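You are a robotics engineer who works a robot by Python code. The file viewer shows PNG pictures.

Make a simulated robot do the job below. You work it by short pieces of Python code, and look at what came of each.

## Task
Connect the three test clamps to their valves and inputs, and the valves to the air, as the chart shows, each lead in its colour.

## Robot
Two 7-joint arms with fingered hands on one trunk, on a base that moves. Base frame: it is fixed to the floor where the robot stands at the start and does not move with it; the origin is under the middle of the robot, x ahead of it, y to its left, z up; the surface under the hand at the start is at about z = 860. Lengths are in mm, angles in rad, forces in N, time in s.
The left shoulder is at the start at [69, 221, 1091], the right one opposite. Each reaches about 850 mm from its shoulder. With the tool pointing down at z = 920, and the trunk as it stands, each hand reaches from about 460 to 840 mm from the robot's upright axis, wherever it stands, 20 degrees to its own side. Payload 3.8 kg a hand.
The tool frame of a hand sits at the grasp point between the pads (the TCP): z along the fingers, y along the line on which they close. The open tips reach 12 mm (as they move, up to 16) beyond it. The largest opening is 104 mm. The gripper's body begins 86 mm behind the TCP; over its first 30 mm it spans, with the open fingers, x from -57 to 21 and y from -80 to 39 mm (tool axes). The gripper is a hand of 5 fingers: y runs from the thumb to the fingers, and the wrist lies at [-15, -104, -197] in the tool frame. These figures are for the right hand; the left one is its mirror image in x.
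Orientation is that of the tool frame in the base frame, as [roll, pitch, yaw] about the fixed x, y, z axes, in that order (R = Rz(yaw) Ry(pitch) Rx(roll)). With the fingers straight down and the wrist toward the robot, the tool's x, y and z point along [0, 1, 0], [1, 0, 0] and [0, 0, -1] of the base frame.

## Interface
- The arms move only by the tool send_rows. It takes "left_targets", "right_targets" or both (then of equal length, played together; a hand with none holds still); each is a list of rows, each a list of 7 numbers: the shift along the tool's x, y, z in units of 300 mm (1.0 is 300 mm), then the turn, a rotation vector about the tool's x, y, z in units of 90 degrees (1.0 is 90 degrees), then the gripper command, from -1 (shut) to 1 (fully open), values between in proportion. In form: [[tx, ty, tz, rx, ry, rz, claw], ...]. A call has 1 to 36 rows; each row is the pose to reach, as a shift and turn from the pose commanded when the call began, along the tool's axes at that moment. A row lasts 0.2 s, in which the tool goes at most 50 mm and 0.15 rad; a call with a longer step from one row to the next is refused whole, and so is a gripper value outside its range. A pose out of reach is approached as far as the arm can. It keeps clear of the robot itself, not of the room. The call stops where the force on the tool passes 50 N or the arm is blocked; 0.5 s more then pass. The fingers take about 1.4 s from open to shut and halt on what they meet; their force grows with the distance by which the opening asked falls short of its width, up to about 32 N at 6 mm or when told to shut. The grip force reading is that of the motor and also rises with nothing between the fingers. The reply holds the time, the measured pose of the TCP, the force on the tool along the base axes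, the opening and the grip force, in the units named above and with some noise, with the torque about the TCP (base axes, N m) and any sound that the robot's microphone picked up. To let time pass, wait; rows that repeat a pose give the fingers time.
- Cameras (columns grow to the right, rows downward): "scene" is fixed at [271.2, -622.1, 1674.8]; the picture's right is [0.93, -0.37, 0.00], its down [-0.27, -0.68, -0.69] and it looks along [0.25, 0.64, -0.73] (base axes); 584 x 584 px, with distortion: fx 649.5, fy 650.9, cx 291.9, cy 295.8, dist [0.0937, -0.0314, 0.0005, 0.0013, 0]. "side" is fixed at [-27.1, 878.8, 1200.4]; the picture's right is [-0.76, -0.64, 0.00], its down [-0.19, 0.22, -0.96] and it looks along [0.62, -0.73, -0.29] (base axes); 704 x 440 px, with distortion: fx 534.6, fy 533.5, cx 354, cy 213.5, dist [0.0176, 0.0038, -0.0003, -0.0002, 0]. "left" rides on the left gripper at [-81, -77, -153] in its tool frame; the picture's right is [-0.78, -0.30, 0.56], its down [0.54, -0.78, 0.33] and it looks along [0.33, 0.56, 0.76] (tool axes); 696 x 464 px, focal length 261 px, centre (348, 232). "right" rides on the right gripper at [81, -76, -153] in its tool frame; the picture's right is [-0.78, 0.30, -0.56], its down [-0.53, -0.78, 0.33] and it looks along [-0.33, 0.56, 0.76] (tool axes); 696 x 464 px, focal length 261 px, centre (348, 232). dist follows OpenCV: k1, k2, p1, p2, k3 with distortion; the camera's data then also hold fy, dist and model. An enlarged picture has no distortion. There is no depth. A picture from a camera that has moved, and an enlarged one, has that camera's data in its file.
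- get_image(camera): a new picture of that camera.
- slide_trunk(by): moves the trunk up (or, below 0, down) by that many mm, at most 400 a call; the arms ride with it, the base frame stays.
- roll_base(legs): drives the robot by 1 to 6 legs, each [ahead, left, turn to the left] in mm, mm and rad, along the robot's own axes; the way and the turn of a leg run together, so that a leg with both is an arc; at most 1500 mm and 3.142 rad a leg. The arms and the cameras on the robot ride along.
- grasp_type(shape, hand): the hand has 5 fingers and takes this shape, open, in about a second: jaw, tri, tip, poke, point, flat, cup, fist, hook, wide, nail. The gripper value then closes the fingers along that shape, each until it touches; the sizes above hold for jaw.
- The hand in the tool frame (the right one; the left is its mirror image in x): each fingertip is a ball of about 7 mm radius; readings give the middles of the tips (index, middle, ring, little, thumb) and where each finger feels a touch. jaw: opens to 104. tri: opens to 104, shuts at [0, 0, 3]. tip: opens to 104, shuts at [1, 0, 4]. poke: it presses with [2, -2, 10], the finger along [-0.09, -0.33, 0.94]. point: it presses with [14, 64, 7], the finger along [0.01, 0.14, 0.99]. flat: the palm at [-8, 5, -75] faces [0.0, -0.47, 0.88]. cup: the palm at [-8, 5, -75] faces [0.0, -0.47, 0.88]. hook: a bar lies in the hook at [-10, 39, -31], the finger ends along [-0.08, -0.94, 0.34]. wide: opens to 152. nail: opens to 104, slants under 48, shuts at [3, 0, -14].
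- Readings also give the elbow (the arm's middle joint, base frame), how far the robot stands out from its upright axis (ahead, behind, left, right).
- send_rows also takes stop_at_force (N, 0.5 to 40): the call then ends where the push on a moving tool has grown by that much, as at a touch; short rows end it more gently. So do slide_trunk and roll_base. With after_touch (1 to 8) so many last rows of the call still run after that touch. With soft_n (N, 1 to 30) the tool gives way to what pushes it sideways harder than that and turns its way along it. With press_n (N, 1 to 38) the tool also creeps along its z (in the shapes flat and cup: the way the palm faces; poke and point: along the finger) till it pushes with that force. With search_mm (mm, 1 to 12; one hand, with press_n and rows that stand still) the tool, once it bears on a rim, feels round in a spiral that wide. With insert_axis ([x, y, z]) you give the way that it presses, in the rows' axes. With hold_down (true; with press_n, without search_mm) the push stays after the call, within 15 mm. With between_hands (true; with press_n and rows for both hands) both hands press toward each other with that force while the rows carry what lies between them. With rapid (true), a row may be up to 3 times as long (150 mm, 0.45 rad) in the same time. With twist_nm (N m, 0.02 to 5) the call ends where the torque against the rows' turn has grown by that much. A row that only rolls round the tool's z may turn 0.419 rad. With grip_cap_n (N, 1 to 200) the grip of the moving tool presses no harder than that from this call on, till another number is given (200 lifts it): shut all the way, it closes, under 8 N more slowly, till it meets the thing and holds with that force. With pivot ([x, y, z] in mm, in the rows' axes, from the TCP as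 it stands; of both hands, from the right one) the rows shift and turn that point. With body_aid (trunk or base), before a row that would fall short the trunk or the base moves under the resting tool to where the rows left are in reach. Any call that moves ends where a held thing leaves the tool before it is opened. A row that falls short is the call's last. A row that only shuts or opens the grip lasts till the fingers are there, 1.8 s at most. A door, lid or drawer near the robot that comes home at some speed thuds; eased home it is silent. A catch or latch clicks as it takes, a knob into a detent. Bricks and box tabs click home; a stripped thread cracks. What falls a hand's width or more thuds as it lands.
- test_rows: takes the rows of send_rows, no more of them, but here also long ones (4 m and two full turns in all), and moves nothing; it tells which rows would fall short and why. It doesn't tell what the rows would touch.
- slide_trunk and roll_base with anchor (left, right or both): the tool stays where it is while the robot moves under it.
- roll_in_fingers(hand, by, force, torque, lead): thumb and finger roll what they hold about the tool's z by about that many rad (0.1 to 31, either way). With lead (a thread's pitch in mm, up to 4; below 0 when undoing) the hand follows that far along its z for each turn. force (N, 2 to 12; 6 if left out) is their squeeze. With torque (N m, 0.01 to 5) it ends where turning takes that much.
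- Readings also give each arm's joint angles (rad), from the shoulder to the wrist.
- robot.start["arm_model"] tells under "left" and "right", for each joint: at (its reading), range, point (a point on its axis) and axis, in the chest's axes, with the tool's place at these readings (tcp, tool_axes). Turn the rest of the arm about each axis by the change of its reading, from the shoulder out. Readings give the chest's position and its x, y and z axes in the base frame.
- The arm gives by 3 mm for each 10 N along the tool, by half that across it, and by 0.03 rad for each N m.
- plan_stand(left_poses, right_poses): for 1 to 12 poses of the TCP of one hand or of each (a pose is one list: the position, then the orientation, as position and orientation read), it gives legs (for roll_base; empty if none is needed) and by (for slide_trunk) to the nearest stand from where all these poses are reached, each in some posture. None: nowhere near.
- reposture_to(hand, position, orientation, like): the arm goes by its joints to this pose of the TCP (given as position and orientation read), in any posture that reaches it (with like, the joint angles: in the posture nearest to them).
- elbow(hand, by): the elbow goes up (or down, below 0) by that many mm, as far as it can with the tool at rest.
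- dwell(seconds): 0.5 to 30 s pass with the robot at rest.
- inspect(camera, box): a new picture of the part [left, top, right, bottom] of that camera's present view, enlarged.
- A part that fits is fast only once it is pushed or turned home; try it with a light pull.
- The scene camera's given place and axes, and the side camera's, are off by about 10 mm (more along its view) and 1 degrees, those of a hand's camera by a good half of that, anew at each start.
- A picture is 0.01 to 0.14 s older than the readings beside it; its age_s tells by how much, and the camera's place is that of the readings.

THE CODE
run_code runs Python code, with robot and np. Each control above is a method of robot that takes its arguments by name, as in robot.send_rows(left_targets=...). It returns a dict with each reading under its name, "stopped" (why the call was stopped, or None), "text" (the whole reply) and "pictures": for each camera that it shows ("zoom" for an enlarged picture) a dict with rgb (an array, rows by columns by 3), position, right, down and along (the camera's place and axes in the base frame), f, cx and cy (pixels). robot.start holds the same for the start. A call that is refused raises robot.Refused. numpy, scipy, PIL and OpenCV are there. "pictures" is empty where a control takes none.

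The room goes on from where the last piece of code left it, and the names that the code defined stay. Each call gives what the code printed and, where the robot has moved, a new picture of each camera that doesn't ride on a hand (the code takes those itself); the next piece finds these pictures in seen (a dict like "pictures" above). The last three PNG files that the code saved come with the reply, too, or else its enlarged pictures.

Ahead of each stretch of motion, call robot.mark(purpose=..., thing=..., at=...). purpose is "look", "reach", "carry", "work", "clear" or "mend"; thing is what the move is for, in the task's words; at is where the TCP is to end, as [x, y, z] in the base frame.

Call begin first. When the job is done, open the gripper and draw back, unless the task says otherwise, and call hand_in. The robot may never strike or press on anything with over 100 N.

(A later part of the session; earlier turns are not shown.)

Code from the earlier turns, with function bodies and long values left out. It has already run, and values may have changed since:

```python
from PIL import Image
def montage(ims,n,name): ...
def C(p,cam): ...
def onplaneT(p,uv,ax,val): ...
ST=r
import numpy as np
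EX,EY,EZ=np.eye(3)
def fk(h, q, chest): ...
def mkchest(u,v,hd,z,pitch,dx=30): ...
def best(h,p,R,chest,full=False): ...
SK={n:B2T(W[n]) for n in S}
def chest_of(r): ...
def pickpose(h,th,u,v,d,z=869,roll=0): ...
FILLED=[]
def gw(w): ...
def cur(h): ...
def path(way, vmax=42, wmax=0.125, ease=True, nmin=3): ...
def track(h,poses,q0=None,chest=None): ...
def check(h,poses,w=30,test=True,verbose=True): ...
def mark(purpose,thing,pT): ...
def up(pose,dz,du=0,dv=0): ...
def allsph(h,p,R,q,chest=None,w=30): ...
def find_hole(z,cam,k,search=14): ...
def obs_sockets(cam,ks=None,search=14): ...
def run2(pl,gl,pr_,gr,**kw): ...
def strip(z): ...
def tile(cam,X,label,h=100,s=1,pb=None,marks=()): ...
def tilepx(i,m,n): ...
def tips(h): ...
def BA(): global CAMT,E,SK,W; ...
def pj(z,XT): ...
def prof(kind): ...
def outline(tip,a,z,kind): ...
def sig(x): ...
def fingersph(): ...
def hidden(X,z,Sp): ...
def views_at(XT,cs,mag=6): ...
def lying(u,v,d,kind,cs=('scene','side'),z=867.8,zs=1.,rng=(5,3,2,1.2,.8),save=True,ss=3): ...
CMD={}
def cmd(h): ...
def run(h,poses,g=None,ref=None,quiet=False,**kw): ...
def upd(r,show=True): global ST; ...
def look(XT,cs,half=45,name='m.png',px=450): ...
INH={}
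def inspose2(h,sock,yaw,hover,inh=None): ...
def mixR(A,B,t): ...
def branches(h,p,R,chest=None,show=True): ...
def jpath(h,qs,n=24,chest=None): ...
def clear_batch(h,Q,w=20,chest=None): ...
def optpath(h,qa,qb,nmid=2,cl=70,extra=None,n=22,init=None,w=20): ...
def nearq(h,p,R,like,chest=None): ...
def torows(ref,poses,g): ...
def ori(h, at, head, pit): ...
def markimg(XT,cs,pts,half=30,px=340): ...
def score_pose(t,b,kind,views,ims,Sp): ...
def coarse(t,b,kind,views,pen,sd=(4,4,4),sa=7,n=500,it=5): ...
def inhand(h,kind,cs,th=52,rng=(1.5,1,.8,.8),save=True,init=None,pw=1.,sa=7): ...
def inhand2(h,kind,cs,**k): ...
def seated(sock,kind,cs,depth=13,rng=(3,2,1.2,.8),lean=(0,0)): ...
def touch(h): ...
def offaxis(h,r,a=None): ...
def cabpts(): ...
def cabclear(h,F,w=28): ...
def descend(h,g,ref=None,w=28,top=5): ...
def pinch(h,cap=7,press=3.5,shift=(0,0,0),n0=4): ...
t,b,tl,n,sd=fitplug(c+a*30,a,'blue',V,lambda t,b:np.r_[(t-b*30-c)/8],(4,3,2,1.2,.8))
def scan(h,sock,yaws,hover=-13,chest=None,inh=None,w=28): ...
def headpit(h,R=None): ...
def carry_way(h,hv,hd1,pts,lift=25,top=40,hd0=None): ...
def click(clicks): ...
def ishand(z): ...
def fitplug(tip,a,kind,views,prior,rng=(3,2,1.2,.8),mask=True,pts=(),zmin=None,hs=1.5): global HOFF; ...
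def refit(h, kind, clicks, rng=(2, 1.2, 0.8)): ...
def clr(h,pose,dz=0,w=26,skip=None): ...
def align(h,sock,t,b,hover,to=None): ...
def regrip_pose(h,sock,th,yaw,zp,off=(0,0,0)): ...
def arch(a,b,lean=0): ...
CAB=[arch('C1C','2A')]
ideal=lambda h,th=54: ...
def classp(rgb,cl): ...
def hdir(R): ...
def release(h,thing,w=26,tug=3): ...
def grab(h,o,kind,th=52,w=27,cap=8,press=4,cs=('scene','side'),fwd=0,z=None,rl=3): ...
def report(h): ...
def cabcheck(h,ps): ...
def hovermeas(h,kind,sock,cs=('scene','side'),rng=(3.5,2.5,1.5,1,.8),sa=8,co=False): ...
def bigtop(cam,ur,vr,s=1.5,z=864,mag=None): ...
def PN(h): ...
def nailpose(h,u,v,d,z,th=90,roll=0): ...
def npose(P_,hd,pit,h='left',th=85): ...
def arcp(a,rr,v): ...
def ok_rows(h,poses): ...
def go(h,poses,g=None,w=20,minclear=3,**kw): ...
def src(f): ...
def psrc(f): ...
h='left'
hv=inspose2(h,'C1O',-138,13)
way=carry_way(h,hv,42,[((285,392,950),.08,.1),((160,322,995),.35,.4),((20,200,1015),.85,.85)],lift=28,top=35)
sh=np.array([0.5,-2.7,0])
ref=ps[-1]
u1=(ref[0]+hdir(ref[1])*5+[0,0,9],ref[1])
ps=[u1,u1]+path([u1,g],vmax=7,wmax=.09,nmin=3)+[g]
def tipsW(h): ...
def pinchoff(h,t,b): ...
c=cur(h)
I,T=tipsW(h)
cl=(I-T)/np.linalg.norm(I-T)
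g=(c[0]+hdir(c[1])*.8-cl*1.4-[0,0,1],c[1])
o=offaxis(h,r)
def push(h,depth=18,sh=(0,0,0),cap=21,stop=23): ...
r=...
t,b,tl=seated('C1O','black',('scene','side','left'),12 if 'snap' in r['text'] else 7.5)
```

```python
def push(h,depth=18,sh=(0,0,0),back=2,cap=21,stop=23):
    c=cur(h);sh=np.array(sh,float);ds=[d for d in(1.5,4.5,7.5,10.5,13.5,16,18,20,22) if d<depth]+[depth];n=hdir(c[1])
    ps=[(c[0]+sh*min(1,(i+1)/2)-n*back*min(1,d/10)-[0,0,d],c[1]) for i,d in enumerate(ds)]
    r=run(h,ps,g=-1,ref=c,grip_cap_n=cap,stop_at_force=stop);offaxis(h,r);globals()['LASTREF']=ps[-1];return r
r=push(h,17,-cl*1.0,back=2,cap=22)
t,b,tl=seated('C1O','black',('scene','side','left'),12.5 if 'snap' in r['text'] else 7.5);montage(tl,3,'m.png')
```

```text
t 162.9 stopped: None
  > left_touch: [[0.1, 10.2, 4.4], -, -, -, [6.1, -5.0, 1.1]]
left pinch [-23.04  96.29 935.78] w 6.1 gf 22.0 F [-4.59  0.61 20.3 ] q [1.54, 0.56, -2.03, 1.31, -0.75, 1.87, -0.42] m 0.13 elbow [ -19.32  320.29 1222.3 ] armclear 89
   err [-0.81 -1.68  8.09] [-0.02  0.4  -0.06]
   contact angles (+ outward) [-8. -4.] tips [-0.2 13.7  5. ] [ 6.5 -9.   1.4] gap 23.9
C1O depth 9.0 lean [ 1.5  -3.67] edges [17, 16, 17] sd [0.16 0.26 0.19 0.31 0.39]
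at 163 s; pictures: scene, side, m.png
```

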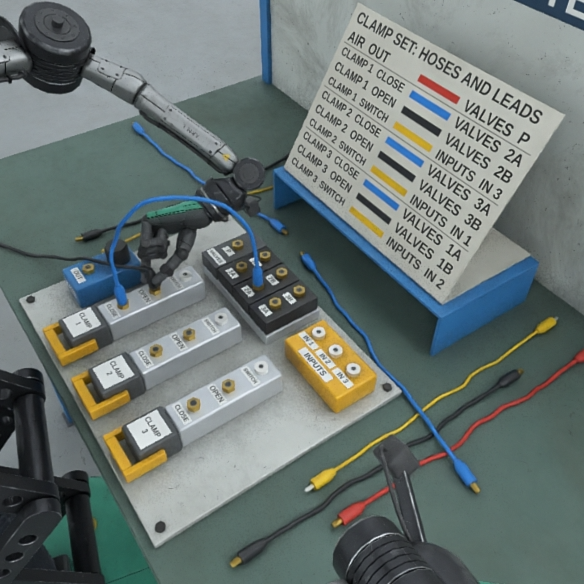

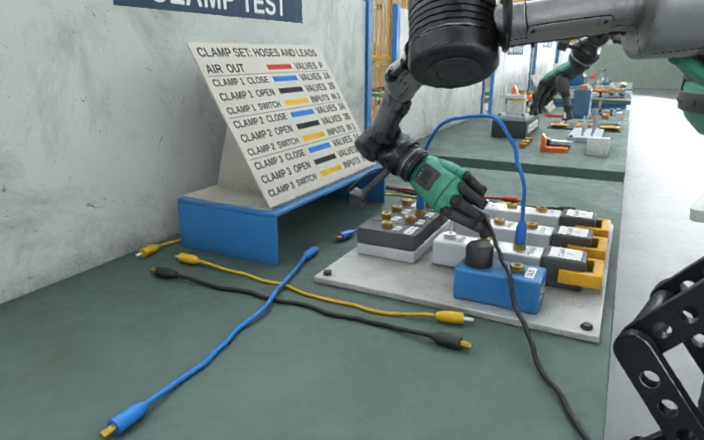

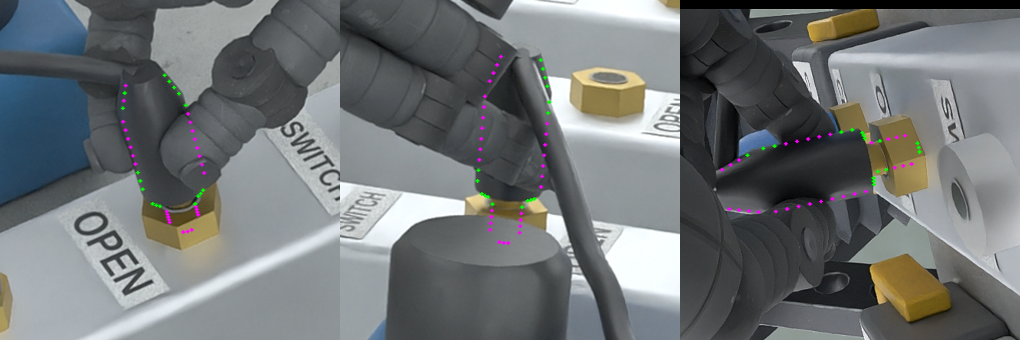

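```python
ref=LASTREF;ps=[(ref[0]-cl*s+hdir(ref[1])*o_-[0,0,d],ref[1]) for s,o_,d in((1.2,.3,.5),(2.2,.5,1.5),(2.5,.5,2.5),(2.5,.5,3.5))]
r=run(h,ps,g=-1,ref=ref,stop_at_force=8);LASTREF=ps[-1];offaxis(h,r)
t,b,tl=seated('C1O','black',('scene','side','left'),12.5 if 'snap' in r['text'] else 9);montage(tl,3,'m.png')
```

```text
t 164.3 stopped: None
  > left_touch: [[-1.1, 10.9, 5.1], -, -, -, [8.0, -3.8, -0.1]]
  > heard: snap
left pinch [-20.96  96.   929.78] w 5.9 gf 22.0 F [-4.67  3.2  16.8 ] q [1.52, 0.55, -2.03, 1.29, -0.75, 1.87, -0.42] m 0.13 elbow [ -20.06  313.47 1216.3 ] armclear 83
   err [0.25 0.34 5.55] [ 0.12  0.43 -0.19]
   contact angles (+ outward) [-12.  -5.] tips [-0.2 13.7  5. ] [ 6.9 -7.5  1.4] gap 22.6
C1O depth 13.2 lean [ 0.75 -2.78] edges [14, 10, 11] sd [0.22 0.29 0.24 0.41 0.5 ]
at 164 s; pictures: scene, side, m.png
```

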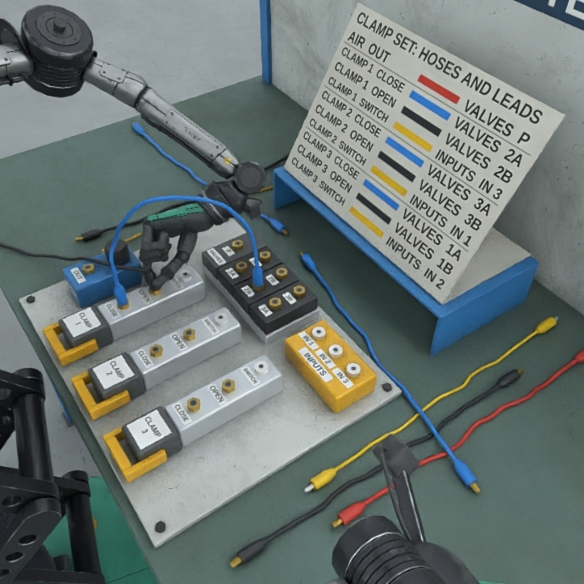

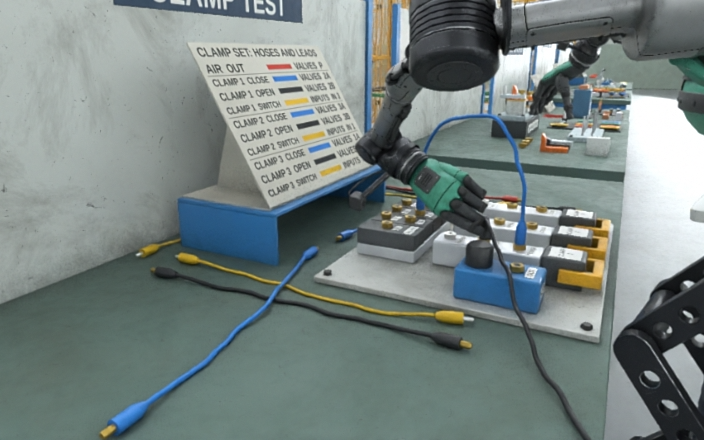

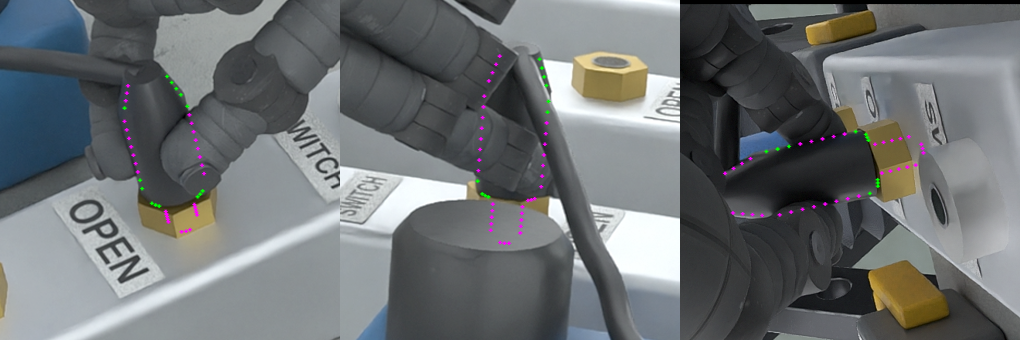

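```python
r=release(h,'black lead at CLAMP 1 OPEN');FILLED.append('C1O')
for d_ in(90,110,130):
    g=pickpose(h,52,-215,495,d_,940);print(d_);branches(h,*g)
g=inspose2(h,'2B',-86,12,ideal(h,52));print('2B');branches(h,*g)
scan(h,'2B',[-60,-70,-80,-90,-100,-110],inh=ideal(h,52))
```

```text
t 165.7 stopped: None
left pinch [-21.43  95.6  936.95] w 22.8 gf 0.0 F [-0.08  0.53 -0.6 ] q [1.54, 0.57, -2.02, 1.33, -0.76, 1.87, -0.4] m 0.14 elbow [ -20.63  321.64 1224.9 ] armclear 92
   err [ 1.36 -1.67 -4.39] [-0.08 -0.74  0.14]
90
   q6+1 0.09 [1.94, -0.21, 2.46, 2.42, 0.36, 0.35, -0.26] elbow [ -39.35  141.75 1325.8 ]
   q6-1 0.09 [1.9, -0.27, 2.44, 2.42, -2.6, -0.38, 2.72] elbow [ -42.47  127.64 1312.98]
110
   q6+1 0.24 [1.87, -0.15, 2.33, 2.25, 0.55, 0.71, -0.3] elbow [ -28.02  162.24 1309.45]
   q6-1 0.21 [1.82, -0.19, 2.29, 2.25, -2.5, -0.75, 2.77] elbow [ -29.85  150.06 1295.7 ]
130
   q6+1 0.35 [1.79, -0.02, 2.21, 2.07, 0.65, 1.03, -0.23] elbow [ -15.68  198.88 1289.49]
   q6-1 0.24 [1.58, -0.16, 2.07, 2.07, -2.25, -1.19, 2.73] elbow [ -23.81  162.04 1231.01]
2B
   q6+1 0.47 [1.58, 0.51, -2.07, 0.9, -0.2, 1.46, 0.01] elbow [ -14.76  303.07 1230.14]
   q6-1 0.21 [1.0, 0.42, -0.73, 0.9, 1.85, -1.78, -2.79] elbow [ -47.95  291.83 1114.93]
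-60 env 26 valves plugs -8 cab -6 [+1 0.91 [1.3, 0.8, -1.6, 1.4, -0.6, 0.9, 0.4]] [-1 0.59 [0.6, 0.5, -0.5, 1.4, 1.7, -1.4, -2.4]]
-70 env 26 valves plugs -3 cab -5 [+1 0.72 [1.4, 0.7, -1.8, 1.2, -0.4, 1.1, 0.2]] [-1 0.43 [0.7, 0.5, -0.5, 1.2, 1.7, -1.6, -2.6]]
-80 env 26 valves plugs 3 cab 1 [+1 0.49 [1.5, 0.6, -2.0, 1.0, -0.3, 1.3, 0.1]] [-1 0.27 [0.9, 0.4, -0.6, 1.0, 1.7, -1.7, -2.7]]
-90 env 26 valves plugs 8 cab 7 [+1 0.27 [1.6, 0.4, -2.3, 0.7, -0.0, 1.6, -0.1]] [-1 0.10 [1.6, -0.2, 2.4, 0.7, -1.6, -1.9, 2.6]]
-100 env 3 stand plugs 10 cab 13 
-110 env -14 chart plugs 12 cab 19
at 166 s; pictures: scene, side
```

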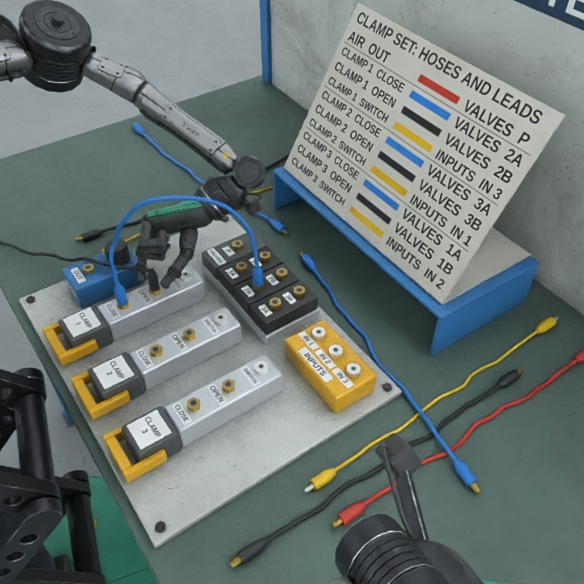

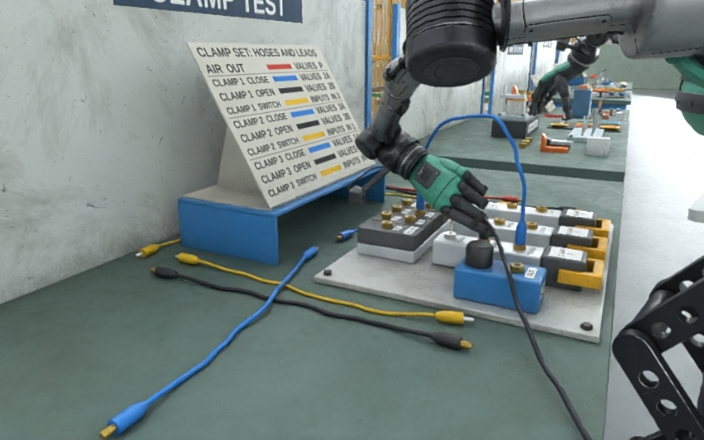

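```python
CAB['k1']=np.array([(-23,96,956),(-60,170,940),(-110,260,905),(-160,350,875),(-205,440,863)],float)
print(type(CAB),list(CAB))
c=cur(h);n=hdir(c[1]);hv=pickpose(h,52,-195,455,122,965)
b1=(c[0]-n*22+[0,0,8],c[1]);b2=(c[0]-n*40+[0,25,60],mixR(c[1],hv[1],.08))
way=[c,b1,b2,(np.array([-60,270,1020.]),mixR(c[1],hv[1],.5)),hv]
ps=path(way,vmax=42,wmax=.125);check(h,ps,26);cabcheck(h,ps)
```

```text
Traceback (most recent call last):
  File "code117", line 1, in <module>
    CAB['k1']=np.array([(-23,96,956),(-60,170,940),(-110,260,905),(-160,350,875),(-205,440,863)],float)
    ~~~^^^^^^
TypeError: list indices must be integers or slices, not str
at 166 s; pictures: none, as the robot has not moved
```

```python
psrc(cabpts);print([np.array(x).shape for x in CAB])
CAB.append(np.array([(-23,96,956),(-60,170,940),(-110,260,905),(-160,350,875),(-205,440,863)],float))
c=cur(h);n=hdir(c[1]);hv=pickpose(h,52,-195,455,122,965)
b1=(c[0]-n*22+[0,0,8],c[1]);b2=(c[0]-n*40+[0,25,60],mixR(c[1],hv[1],.08))
way=[c,b1,b2,(np.array([-60,270,1020.]),mixR(c[1],hv[1],.5)),hv]
ps=path(way,vmax=42,wmax=.125);check(h,ps,26);cabcheck(h,ps)
```

```text
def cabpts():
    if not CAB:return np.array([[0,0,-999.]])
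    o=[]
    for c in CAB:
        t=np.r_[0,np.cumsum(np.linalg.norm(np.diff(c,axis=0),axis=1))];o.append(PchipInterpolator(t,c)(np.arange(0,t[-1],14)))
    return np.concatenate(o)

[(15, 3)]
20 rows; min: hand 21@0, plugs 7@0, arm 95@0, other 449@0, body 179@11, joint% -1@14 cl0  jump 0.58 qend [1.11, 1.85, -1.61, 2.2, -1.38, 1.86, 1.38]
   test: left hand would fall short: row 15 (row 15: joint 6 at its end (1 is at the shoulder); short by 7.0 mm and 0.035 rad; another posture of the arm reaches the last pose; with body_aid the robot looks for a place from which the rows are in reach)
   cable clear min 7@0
at 166 s; pictures: scene, side
```

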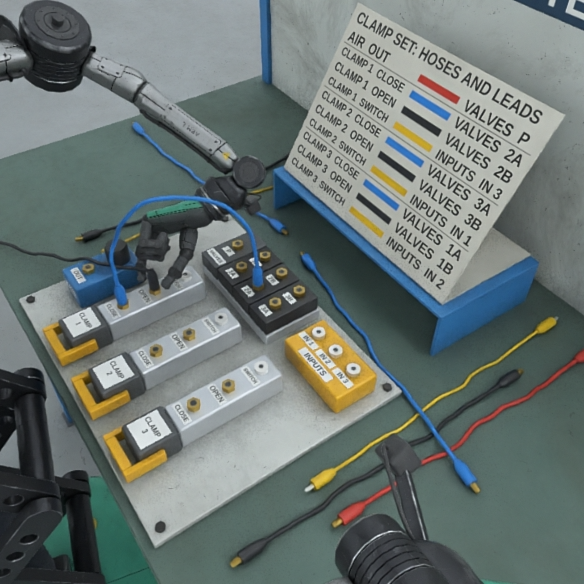

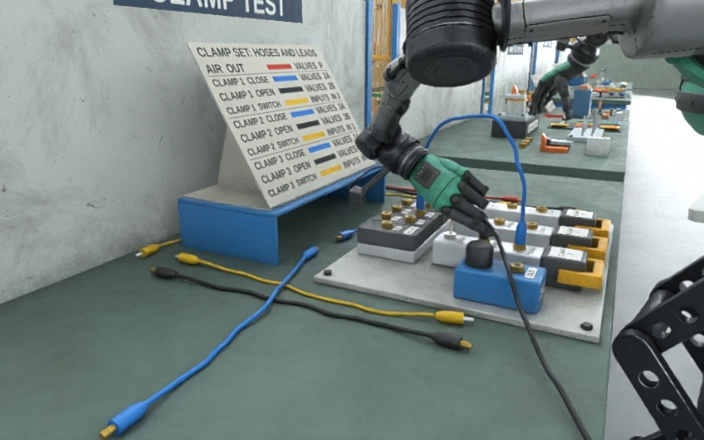

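```python
def allq(h,p,R,chest=None,step=6):
    q,s=best(h,p,R,chest or chest_of(ST),True)
    for sg_ in(1,-1):
        k=np.flatnonzero((np.sign(q[:,5])==sg_)&(s>0.05))
        for i in k[::step]:print('   ',round(float(s[i]),2),q[i].round(2).tolist(),fk(h,q[i],chest or chest_of(ST))['E'].round())
print(chest_of(ST));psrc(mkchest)
for d_ in(110,):
    g=pickpose(h,52,-215,495,d_,869);print(d_);allq(h,*g,step=3)
```

```text
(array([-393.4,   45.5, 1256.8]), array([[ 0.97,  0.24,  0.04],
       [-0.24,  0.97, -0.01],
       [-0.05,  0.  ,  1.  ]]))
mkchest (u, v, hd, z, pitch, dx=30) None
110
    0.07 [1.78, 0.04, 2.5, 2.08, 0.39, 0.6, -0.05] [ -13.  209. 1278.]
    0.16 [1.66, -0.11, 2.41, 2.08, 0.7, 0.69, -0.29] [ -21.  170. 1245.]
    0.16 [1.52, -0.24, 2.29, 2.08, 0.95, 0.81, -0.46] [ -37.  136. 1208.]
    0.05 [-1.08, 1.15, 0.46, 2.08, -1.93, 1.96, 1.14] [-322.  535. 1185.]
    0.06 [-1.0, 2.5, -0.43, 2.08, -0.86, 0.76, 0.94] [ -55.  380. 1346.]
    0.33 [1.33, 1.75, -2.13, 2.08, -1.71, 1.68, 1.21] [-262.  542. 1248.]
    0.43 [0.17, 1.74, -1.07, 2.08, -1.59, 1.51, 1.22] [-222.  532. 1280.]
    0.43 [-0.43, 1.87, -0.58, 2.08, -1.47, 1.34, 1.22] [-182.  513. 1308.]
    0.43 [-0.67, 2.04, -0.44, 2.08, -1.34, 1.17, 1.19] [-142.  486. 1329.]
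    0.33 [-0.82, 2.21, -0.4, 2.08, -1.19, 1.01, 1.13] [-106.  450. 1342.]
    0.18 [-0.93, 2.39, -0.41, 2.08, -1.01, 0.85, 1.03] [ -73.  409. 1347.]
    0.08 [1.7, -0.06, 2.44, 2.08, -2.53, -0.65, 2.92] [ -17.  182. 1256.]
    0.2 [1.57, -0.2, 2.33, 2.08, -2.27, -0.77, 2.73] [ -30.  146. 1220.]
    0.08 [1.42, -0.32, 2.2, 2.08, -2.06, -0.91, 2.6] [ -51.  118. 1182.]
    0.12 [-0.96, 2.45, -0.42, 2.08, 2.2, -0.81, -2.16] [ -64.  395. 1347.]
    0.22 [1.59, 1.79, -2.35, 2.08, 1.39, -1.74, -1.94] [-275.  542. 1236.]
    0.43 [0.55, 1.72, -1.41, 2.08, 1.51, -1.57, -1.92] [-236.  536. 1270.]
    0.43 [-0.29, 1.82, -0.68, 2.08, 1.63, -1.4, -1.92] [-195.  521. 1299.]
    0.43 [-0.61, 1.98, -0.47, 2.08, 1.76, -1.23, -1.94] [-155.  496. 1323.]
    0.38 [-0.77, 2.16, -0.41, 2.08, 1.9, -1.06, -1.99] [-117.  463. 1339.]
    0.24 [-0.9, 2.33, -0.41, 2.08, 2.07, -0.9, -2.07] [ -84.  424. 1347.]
at 166 s; pictures: none, as the robot has not moved
```

```python
c=cur(h);n=hdir(c[1])
b1=(c[0]-n*22+[0,0,8],c[1]);b2=(c[0]-n*35+[0,30,55],mixR(c[1],hv[1],.08))
for hvp,midp,f in(((-195,465,118,950),(-50,290,1000),.55),((-190,470,110,950),(-30,300,1000),.6),((-190,470,110,950),(-20,330,990),.65),((-190,470,100,950),(-20,330,990),.65)):
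    hv=pickpose(h,52,hvp[0],hvp[1],hvp[2],hvp[3]);b2=(b2[0],mixR(c[1],hv[1],.1))
    way=[c,b1,b2,(np.array(midp,float),mixR(c[1],hv[1],f)),hv]
    ps=path(way,vmax=42,wmax=.125);check(h,ps,26);cabcheck(h,ps[2:])
```

```text
20 rows; min: hand 21@0, plugs 7@0, arm 95@0, other 449@0, body 198@11, joint% 1@16 cl0  jump 0.35 qend [1.42, 1.85, -1.92, 2.19, -1.5, 1.92, 1.33]
   test: every row is in reach
   cable clear min 50@0
19 rows; min: hand 21@0, plugs 7@0, arm 95@0, other 449@0, body 208@14, joint% 1@14 cl0  jump 0.74 qend [1.0, 1.82, -1.57, 2.23, -1.53, 1.85, 1.27]
   test: left hand would fall short: row 16, 17, 18, 19 (row 16: joint 3, 6 at its end (1 is at the shoulder); short by 29.0 mm and 0.087 rad; another posture of the arm reaches the last pose; with body_aid the robot looks for a place from which the rows are in reach)
   cable clear min 52@0
19 rows; min: hand 21@0, plugs 7@0, arm 95@0, other 449@0, body 217@0, joint% 0@15 cl0  jump 0.62 qend [1.26, 1.83, -1.8, 2.23, -1.57, 1.91, 1.27]
   test: left hand would fall short: row 16, 17, 18, 19 (row 16: joint 3, 6 at its end (1 is at the shoulder); short by 24.0 mm and 0.07 rad; another posture of the arm reaches the last pose; with body_aid the robot looks for a place from which the rows are in reach)
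   cable clear min 52@0
19 rows; min: hand 21@0, plugs 7@0, arm 95@0, other 449@0, body 207@18, joint% -2@14 cl0  jump 1.23 qend [0.67, 1.82, -1.3, 2.32, -1.61, 1.8, 1.22]
   test: left hand would fall short: row 16, 17, 18, 19 (row 16: joint 3, 6 at its end (1 is at the shoulder); short by 33.0 mm and 0.087 rad; another posture of the arm reaches the last pose; with body_aid the robot looks for a place from which the rows are in reach)
   cable clear min 51@0
at 166 s; pictures: scene, side
```

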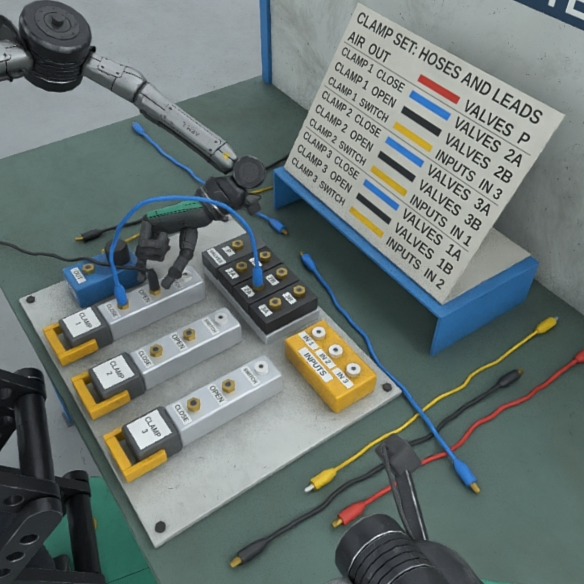

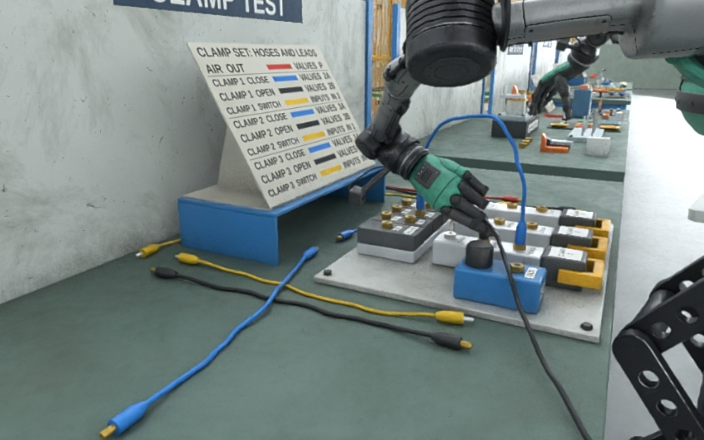

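```python
hv=pickpose(h,52,-195,465,120,950);b2=(b2[0],mixR(c[1],hv[1],.1))
way=[c,b1,b2,(np.array((-50,290,1000),float),mixR(c[1],hv[1],.55)),hv];ps=path(way,vmax=42,wmax=.125)
def campx(h,pose,X):
    s=1 if h=='left' else -1;p,R=pose;o=np.array([-81*s,-77,-153.]);ri=np.array([-.78,-.3*s,.56*s]);dn=np.array([.54*s,-.78,.33]);al=np.array([.33*s,.56,.76])
    d=(np.array(X)-p)@R-o;return np.array([348+261*(d@ri)/(d@al),232+261*(d@dn)/(d@al),np.linalg.norm(d)])
Q=track(h,ps);Q=Q[0] if isinstance(Q,tuple) else Q
for i,p_ in enumerate(ps):print(i,p_[0].round(),campx(h,p_,(-220,495,868)).round(),np.round(Q[i],2))
```

```text
0 [-10. 103. 942.] [307.   6. 544.] [ 1.59  0.55 -2.09  1.29 -0.72  1.87 -0.45]
1 [  5. 121. 961.] [332.  15. 543.] [ 1.67  0.57 -2.17  1.29 -0.67  1.89 -0.44]
2 [ 10. 142. 992.] [372.  19. 537.] [ 1.79  0.63 -2.23  1.36 -0.63  1.91 -0.33]
3 [  9. 162. 995.] [396.  24. 522.] [ 1.85  0.66 -2.29  1.41 -0.62  1.9  -0.24]
4 [  6. 180. 997.] [418.  31. 506.] [ 1.89  0.72 -2.32  1.47 -0.64  1.88 -0.13]
5 [ -0. 198. 998.] [439.  41. 490.] [ 1.9   0.78 -2.32  1.53 -0.67  1.88  0.  ]
6 [ -8. 216. 999.] [458.  54. 474.] [ 1.92  0.85 -2.31  1.59 -0.71  1.88  0.14]
7 [-17. 233. 999.] [475.  70. 458.] [ 1.94  0.92 -2.31  1.65 -0.74  1.87  0.27]
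8 [ -27.  251. 1000.] [489.  90. 443.] [ 1.96  0.99 -2.31  1.72 -0.78  1.87  0.41]
9 [ -38.  269. 1000.] [499. 113. 428.] [ 1.98  1.07 -2.31  1.78 -0.83  1.87  0.54]
10 [ -49.  288. 1000.] [503. 138. 415.] [ 2.    1.14 -2.32  1.83 -0.87  1.88  0.66]
11 [-61. 309. 999.] [502. 163. 401.] [ 2.02  1.22 -2.34  1.89 -0.93  1.9   0.78]
12 [-75. 329. 996.] [496. 187. 386.] [ 2.06  1.31 -2.38  1.94 -0.99  1.91  0.89]
13 [-91. 351. 992.] [487. 211. 369.] [ 2.    1.42 -2.3   1.99 -1.07  1.95  1.01]
14 [-109.  373.  986.] [473. 233. 351.] [ 2.09  1.51 -2.41  2.04 -1.15  1.97  1.11]
15 [-129.  395.  978.] [455. 253. 332.] [ 1.77  1.62 -2.11  2.09 -1.25  2.    1.2 ]
16 [-150.  418.  970.] [434. 272. 313.] [ 1.71  1.71 -2.09  2.13 -1.33  2.    1.26]
17 [-173.  441.  961.] [408. 288. 295.] [ 1.58  1.79 -2.02  2.16 -1.42  1.97  1.31]
18 [-188.  458.  955.] [388. 298. 282.] [ 1.51  1.84 -1.99  2.17 -1.47  1.94  1.34]
19 [-194.  463.  953.] [381. 301. 278.] [ 1.42  1.85 -1.93  2.17 -1.48  1.91  1.35]
at 166 s; pictures: none, as the robot has not moved
```

```python
way=[c,b1,b2,ps[8],ps[12]];p2=path(way,vmax=42,wmax=.125)
mark('reach','black lead, free plug',p2[-1][0]);r=go(h,p2,g=gw(27),ref=c)
A=robot.get_image(camera='left')['pictures']['left'];Image.fromarray(A['rgb']).resize((1392,928)).save('a.png')
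```

```text
14 rows; min: hand 21@0, plugs 4@0, arm 95@0, other 449@0, body 199@11, joint% 7@13 cl0  jump 0.14 qend [1.97, 1.33, -2.28, 1.94, -1.0, 1.93, 0.91]
t 169.4 stopped: None
left pinch [-78.67 329.68 991.7 ] w 26.5 gf 0.1 F [ 0.54 -0.75 -0.3 ] q [2.04, 1.33, -2.33, 1.96, -0.99, 1.93, 0.92] m 0.08 elbow [-146.15  501.04 1271.3 ] armclear 197
   err [-2.46 -0.29 -0.94] [ 0.11 -0.09  0.29]
at 169 s; pictures: scene, side, a.png
```

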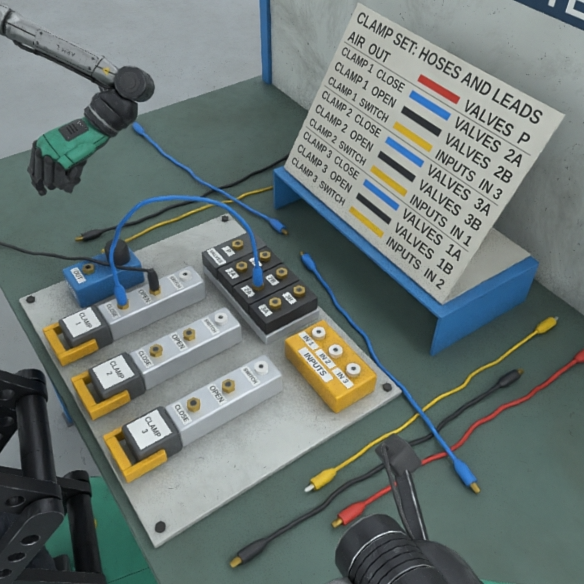

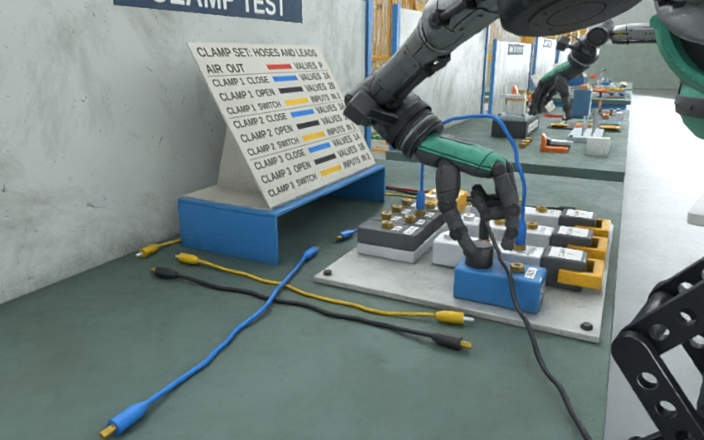

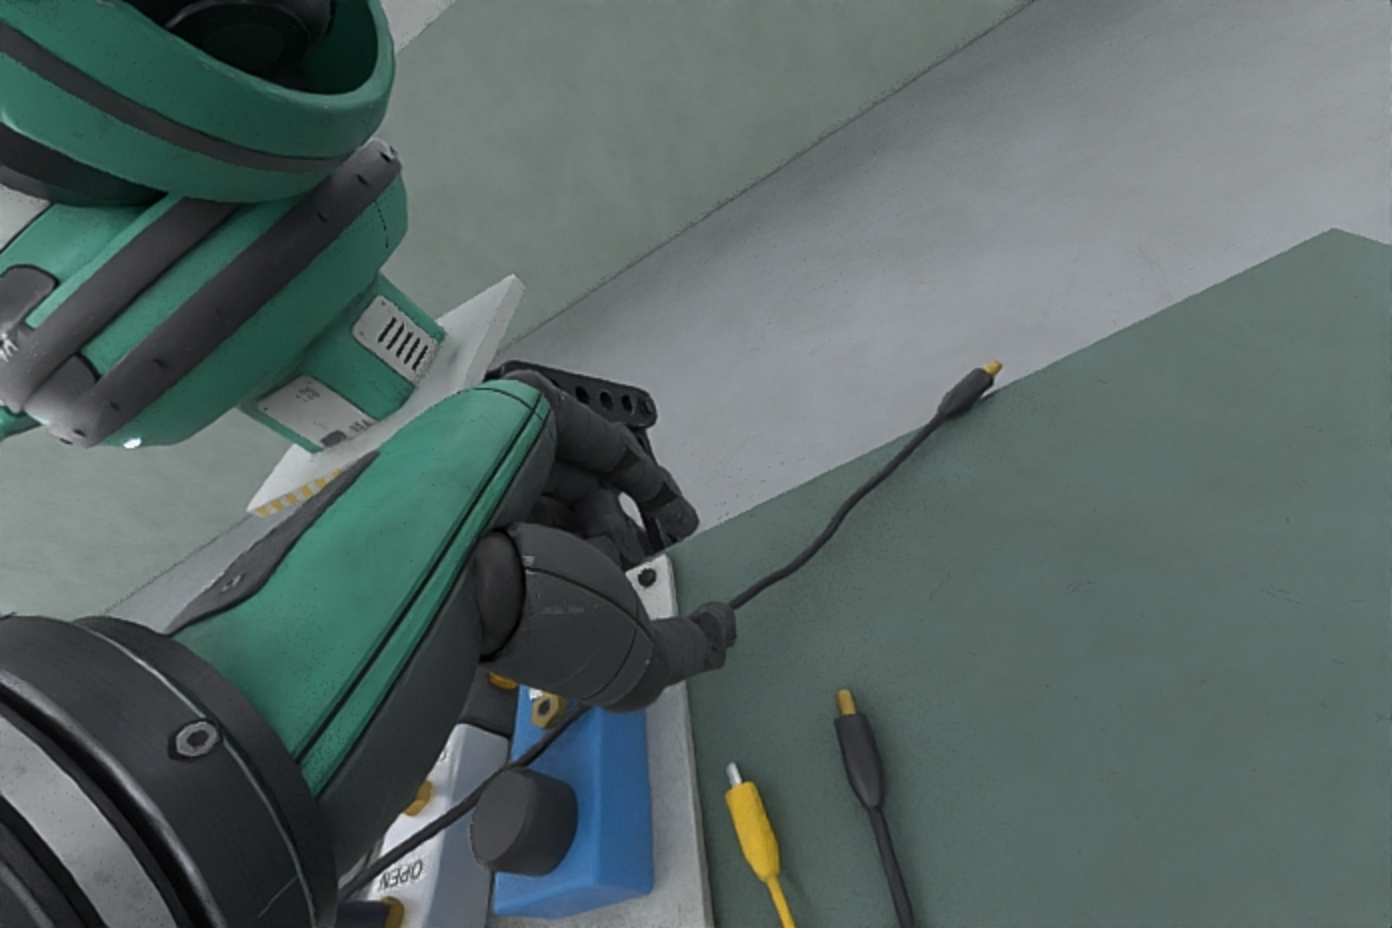

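```python
Cc=C(A,'left')
for px in[(997,366),(987,376),(945,412),(900,457)]:print(px,onplaneT(Cc,np.array(px)/2,2,867.8).round(1))
for px in[(705,530),(850,461),(1050,365),(1332,229)]:print('edge',px,onplaneT(Cc,np.array(px)/2,2,860.3).round(1))
for px in[(846,690),(880,815),(732,765)]:print('others',px,onplaneT(Cc,np.array(px)/2,2,867.8).round(1))
z=robot.inspect(camera='left',box=[425,158,541,235])['pictures']['zoom'];Image.fromarray((255*(z['rgb']/255.)**.8).astype(np.uint8)).resize((1392,928)).save('a.png')
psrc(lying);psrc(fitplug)
```

```text
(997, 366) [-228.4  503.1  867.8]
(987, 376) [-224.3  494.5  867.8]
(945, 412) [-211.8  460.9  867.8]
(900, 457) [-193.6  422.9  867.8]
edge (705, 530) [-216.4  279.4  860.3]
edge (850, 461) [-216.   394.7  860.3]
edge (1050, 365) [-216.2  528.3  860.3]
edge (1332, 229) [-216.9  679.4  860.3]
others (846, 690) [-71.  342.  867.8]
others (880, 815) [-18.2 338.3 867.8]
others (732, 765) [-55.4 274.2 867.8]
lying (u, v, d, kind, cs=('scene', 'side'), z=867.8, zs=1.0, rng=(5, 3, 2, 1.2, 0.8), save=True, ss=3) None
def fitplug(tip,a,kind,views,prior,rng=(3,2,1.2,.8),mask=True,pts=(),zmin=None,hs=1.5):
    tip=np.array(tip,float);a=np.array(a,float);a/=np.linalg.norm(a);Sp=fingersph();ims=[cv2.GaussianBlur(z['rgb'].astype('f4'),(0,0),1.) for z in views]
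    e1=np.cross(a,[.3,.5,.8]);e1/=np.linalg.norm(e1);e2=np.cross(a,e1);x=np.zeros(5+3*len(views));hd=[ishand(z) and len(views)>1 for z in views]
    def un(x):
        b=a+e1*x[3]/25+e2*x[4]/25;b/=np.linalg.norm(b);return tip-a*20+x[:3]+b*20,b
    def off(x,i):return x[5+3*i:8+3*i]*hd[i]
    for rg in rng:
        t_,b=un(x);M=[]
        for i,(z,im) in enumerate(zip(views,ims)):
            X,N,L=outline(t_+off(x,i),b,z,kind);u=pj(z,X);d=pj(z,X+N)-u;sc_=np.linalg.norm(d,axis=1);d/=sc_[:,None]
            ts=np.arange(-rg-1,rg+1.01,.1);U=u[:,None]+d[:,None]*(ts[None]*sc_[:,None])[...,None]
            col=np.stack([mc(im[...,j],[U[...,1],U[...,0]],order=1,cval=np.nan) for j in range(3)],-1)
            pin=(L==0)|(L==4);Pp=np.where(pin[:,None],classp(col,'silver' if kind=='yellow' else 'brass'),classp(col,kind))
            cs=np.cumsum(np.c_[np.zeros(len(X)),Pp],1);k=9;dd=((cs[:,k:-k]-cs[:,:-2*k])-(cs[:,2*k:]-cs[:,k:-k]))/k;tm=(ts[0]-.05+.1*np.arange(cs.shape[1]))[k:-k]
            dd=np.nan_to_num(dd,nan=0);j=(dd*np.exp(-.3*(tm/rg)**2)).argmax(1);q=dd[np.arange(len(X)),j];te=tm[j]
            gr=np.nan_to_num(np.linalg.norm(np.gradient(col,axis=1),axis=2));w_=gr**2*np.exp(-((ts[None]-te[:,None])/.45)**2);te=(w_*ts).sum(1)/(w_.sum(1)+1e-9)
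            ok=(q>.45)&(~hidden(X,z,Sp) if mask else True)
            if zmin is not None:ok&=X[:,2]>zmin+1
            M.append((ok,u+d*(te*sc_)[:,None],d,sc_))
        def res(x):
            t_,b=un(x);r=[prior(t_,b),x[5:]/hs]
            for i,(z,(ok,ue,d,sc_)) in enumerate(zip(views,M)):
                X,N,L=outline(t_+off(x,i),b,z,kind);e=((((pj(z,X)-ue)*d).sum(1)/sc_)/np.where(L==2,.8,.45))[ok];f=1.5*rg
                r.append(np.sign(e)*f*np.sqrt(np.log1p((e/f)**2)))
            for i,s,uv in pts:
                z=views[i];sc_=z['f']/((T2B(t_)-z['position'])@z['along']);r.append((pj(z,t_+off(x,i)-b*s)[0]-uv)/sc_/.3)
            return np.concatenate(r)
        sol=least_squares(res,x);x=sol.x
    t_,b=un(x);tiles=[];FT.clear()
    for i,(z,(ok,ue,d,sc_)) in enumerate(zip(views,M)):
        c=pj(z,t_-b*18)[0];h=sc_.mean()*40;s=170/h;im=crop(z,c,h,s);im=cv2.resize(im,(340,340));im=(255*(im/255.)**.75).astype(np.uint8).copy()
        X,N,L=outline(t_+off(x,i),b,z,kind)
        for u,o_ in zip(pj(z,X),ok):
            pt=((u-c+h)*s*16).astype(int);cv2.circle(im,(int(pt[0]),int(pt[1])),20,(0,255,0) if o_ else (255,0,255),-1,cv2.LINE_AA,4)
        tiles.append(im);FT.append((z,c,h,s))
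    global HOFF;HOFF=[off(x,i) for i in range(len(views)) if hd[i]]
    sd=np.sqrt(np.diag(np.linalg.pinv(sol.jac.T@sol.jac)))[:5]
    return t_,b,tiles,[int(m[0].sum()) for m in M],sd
at 169 s; pictures: a.png
```

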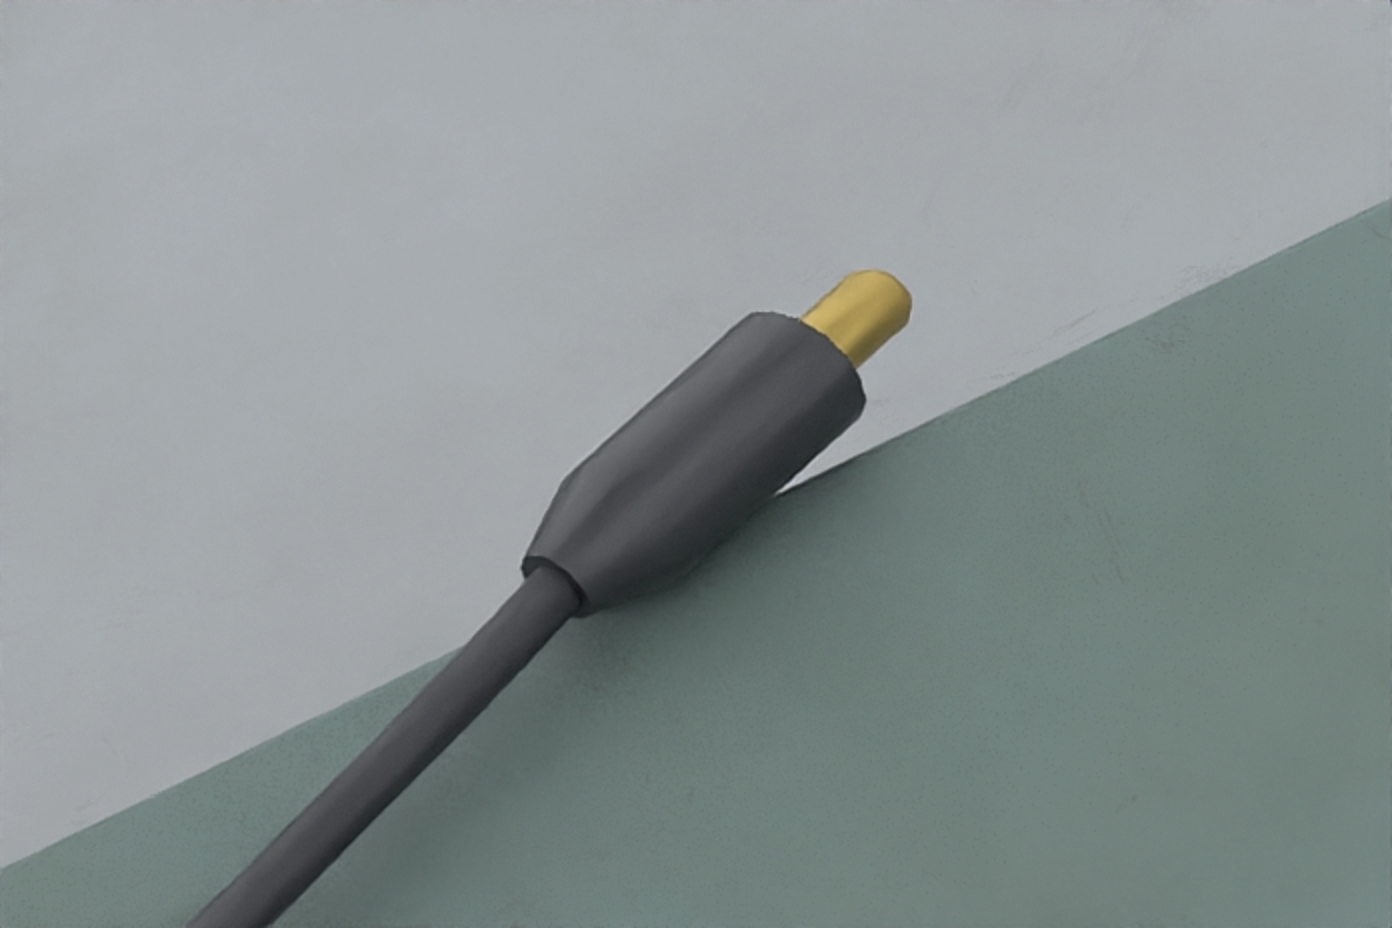

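```python
o=lying(-217.5,475,112,'black',('left',),zs=.2,ss=.5);print(o)
f=np.array(ST[h+'_fingertips']);print(f[0],f[4])
for rl in(-8,-3,0,3,8):
    g=pickpose(h,52,o[0],o[1],o[2],867.7,rl);print(rl,g[0]+g[1]@f[0],g[0]+g[1]@f[4])
```

```text
plug pinch u,v,dir,z,slope [-219.38  476.72  110.87  867.81   -0.1 ] edges [36] sd [0.29 0.21 0.22 0.23 0.28]
(np.float64(-219.37771956783087), np.float64(476.7230507341476), np.float64(110.86777929393335), np.float64(867.8145768314192), np.float64(-0.09990031341799366))
[-0.8 20.3  4. ] [  1.  -21.4   3.6]
-8 [-238.47  470.25  865.21] [-199.19  483.44  870.22]
-3 [-238.6   470.2   866.97] [-199.06  483.49  868.36]
0 [-238.61  470.2   868.03] [-199.06  483.49  867.24]
3 [-238.57  470.21  869.1 ] [-199.11  483.48  866.12]
8 [-238.39  470.28  870.86] [-199.31  483.4   864.27]
at 169 s; pictures: m.png
```

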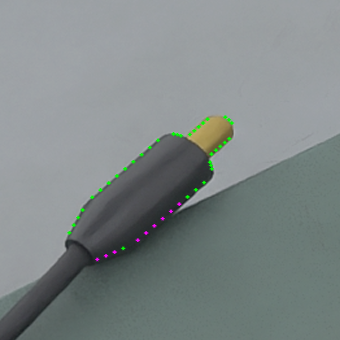

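```python
g=pickpose(h,52,o[0],o[1],o[2],867.7,-7.5);c=cmd(h)
hv=up(g,32)
way=[c,(np.array([-150,415,955.]),mixR(c[1],g[1],.6)),hv];ps=path(way,vmax=40,wmax=.11);check(h,ps+[up(g,16),g],27)
INH[h]=ideal(h,52);scan(h,'2B',[-84,-88,-92])
hv2=inspose2(h,'2B',-88,13);CMD_save=CMD[h];CMD[h]=g
way2=carry_way(h,hv2,92,[((-150,450,930),.1,.1),((20,350,985),.4,.4),((150,170,1010),.85,.85)],lift=25,top=35);p2=path(way2,vmax=42,wmax=.12);CMD[h]=CMD_save
print(len(p2));check(h,ps+[up(g,16),g]+p2,20,test=False);print(ok_rows(h,ps+[up(g,16),g]+p2))
Q=track(h,ps+[up(g,16),g]+p2);Q=Q[0] if isinstance(Q,tuple) else Q;print(np.array(Q)[::2])
```

```text
11 rows; min: hand 6@10, plugs 186@0, arm 119@10, other 490@0, body 195@2, joint% 2@3 table  jump 0.16 qend [1.41, 1.82, -2.2, 2.22, -1.82, 1.65, 1.36]
   test: every row is in reach
-84 env 26 valves plugs 5 cab 4 [+1 0.40 [1.6, 0.5, -2.2, 0.9, -0.1, 1.4, -0.0]] [-1 0.22 [0.9, 0.4, -0.6, 0.9, 1.7, -1.8, -2.8]]
-88 env 26 valves plugs 7 cab 6 [+1 0.31 [1.6, 0.4, -2.2, 0.8, -0.1, 1.5, -0.1]] [-1 0.14 [1.0, 0.3, -0.6, 0.8, 1.7, -1.9, -2.9]]
-92 env 20 stand plugs 9 cab 8 [+1 0.23 [1.6, 0.3, -2.3, 0.7, 0.0, 1.6, -0.2]] [-1 0.09 [1.6, -0.2, 2.5, 0.7, -1.7, -1.9, 2.6]]
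21
32 rows; min: hand 6@10, plugs 14@31, arm 47@31, other 445@31, body 195@2, joint% 2@3 table  jump 1.10 qend [1.18, 0.51, -1.15, 0.88, -0.95, 1.67, 0.27]
(True, 'every row is in reach')
[[ 2.07  1.35 -2.36  1.97 -1.01  1.93  0.93]
 [ 2.08  1.55 -2.38  2.1  -1.21  1.98  1.1 ]
 [ 1.8   1.74 -2.18  2.22 -1.45  1.98  1.21]
 [ 1.54  1.88 -2.12  2.29 -1.7   1.85  1.28]
 [ 1.39  1.91 -2.09  2.3  -1.8   1.74  1.33]
 [ 1.41  1.82 -2.2   2.22 -1.82  1.65  1.36]
 [ 1.41  1.92 -2.05  2.31 -1.77  1.76  1.28]
 [ 1.49  1.81 -1.91  2.21 -1.58  1.82  1.18]
 [ 1.62  1.66 -1.87  2.07 -1.4   1.84  1.06]
 [ 0.61  1.46 -0.7   1.88 -1.32  1.9   0.96]
 [ 0.83  1.26 -0.78  1.68 -1.28  1.96  0.84]
 [ 1.04  1.09 -0.92  1.45 -1.2   1.94  0.69]
 [ 1.17  0.95 -1.06  1.24 -1.07  1.87  0.52]
 [ 1.22  0.81 -1.13  1.14 -0.97  1.78  0.43]
 [ 1.24  0.64 -1.16  1.04 -0.94  1.7   0.41]
 [ 1.19  0.52 -1.15  0.9  -0.94  1.68  0.29]]
at 169 s; pictures: scene, side
```

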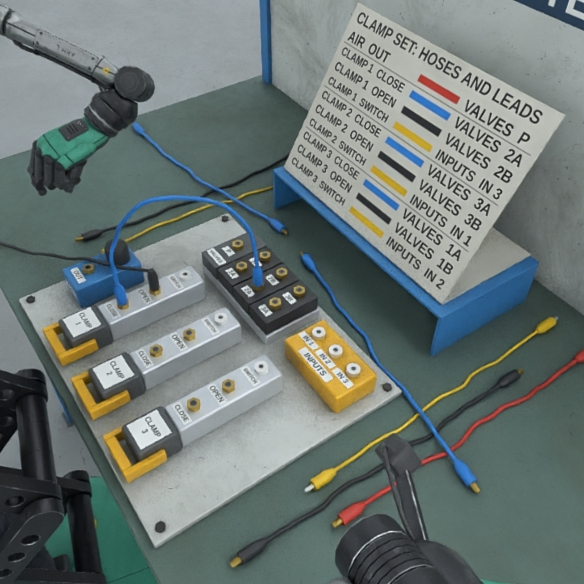

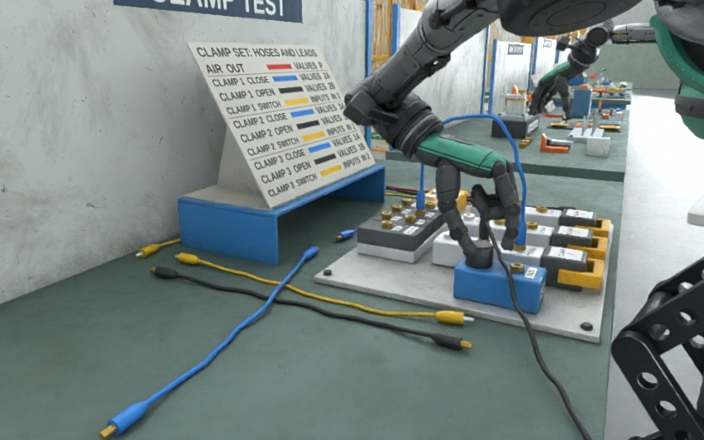

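```python
mark('reach','black lead, free plug',g[0]);r=go(h,ps,g=gw(27))
o=lying(o[0],o[1],o[2],'black',('left',),zs=.2,ss=.5)
```

```text
9 rows; min: hand 38@8, plugs 186@0, arm 152@8, other 490@0, body 195@2, joint% 2@3 table  jump 0.16 qend [1.39, 1.91, -2.09, 2.3, -1.8, 1.74, 1.33]
t 171.5 stopped: None
left pinch [-220.01  477.74  900.43] w 26.5 gf 0.1 F [ 0.75 -0.29  0.4 ] q [1.42, 1.92, -2.11, 2.29, -1.8, 1.75, 1.33] m 0.22 elbow [-306.6   543.32 1253.1 ] armclear 152
   err [-0.62  1.02  0.73] [-0.12  0.04  0.26]
plug pinch u,v,dir,z,slope [-217.77  476.68  111.43  867.81   -0.03] edges [25] sd [0.18 0.16 0.22 0.32 0.28]
at 172 s; pictures: scene, side, m.png
```

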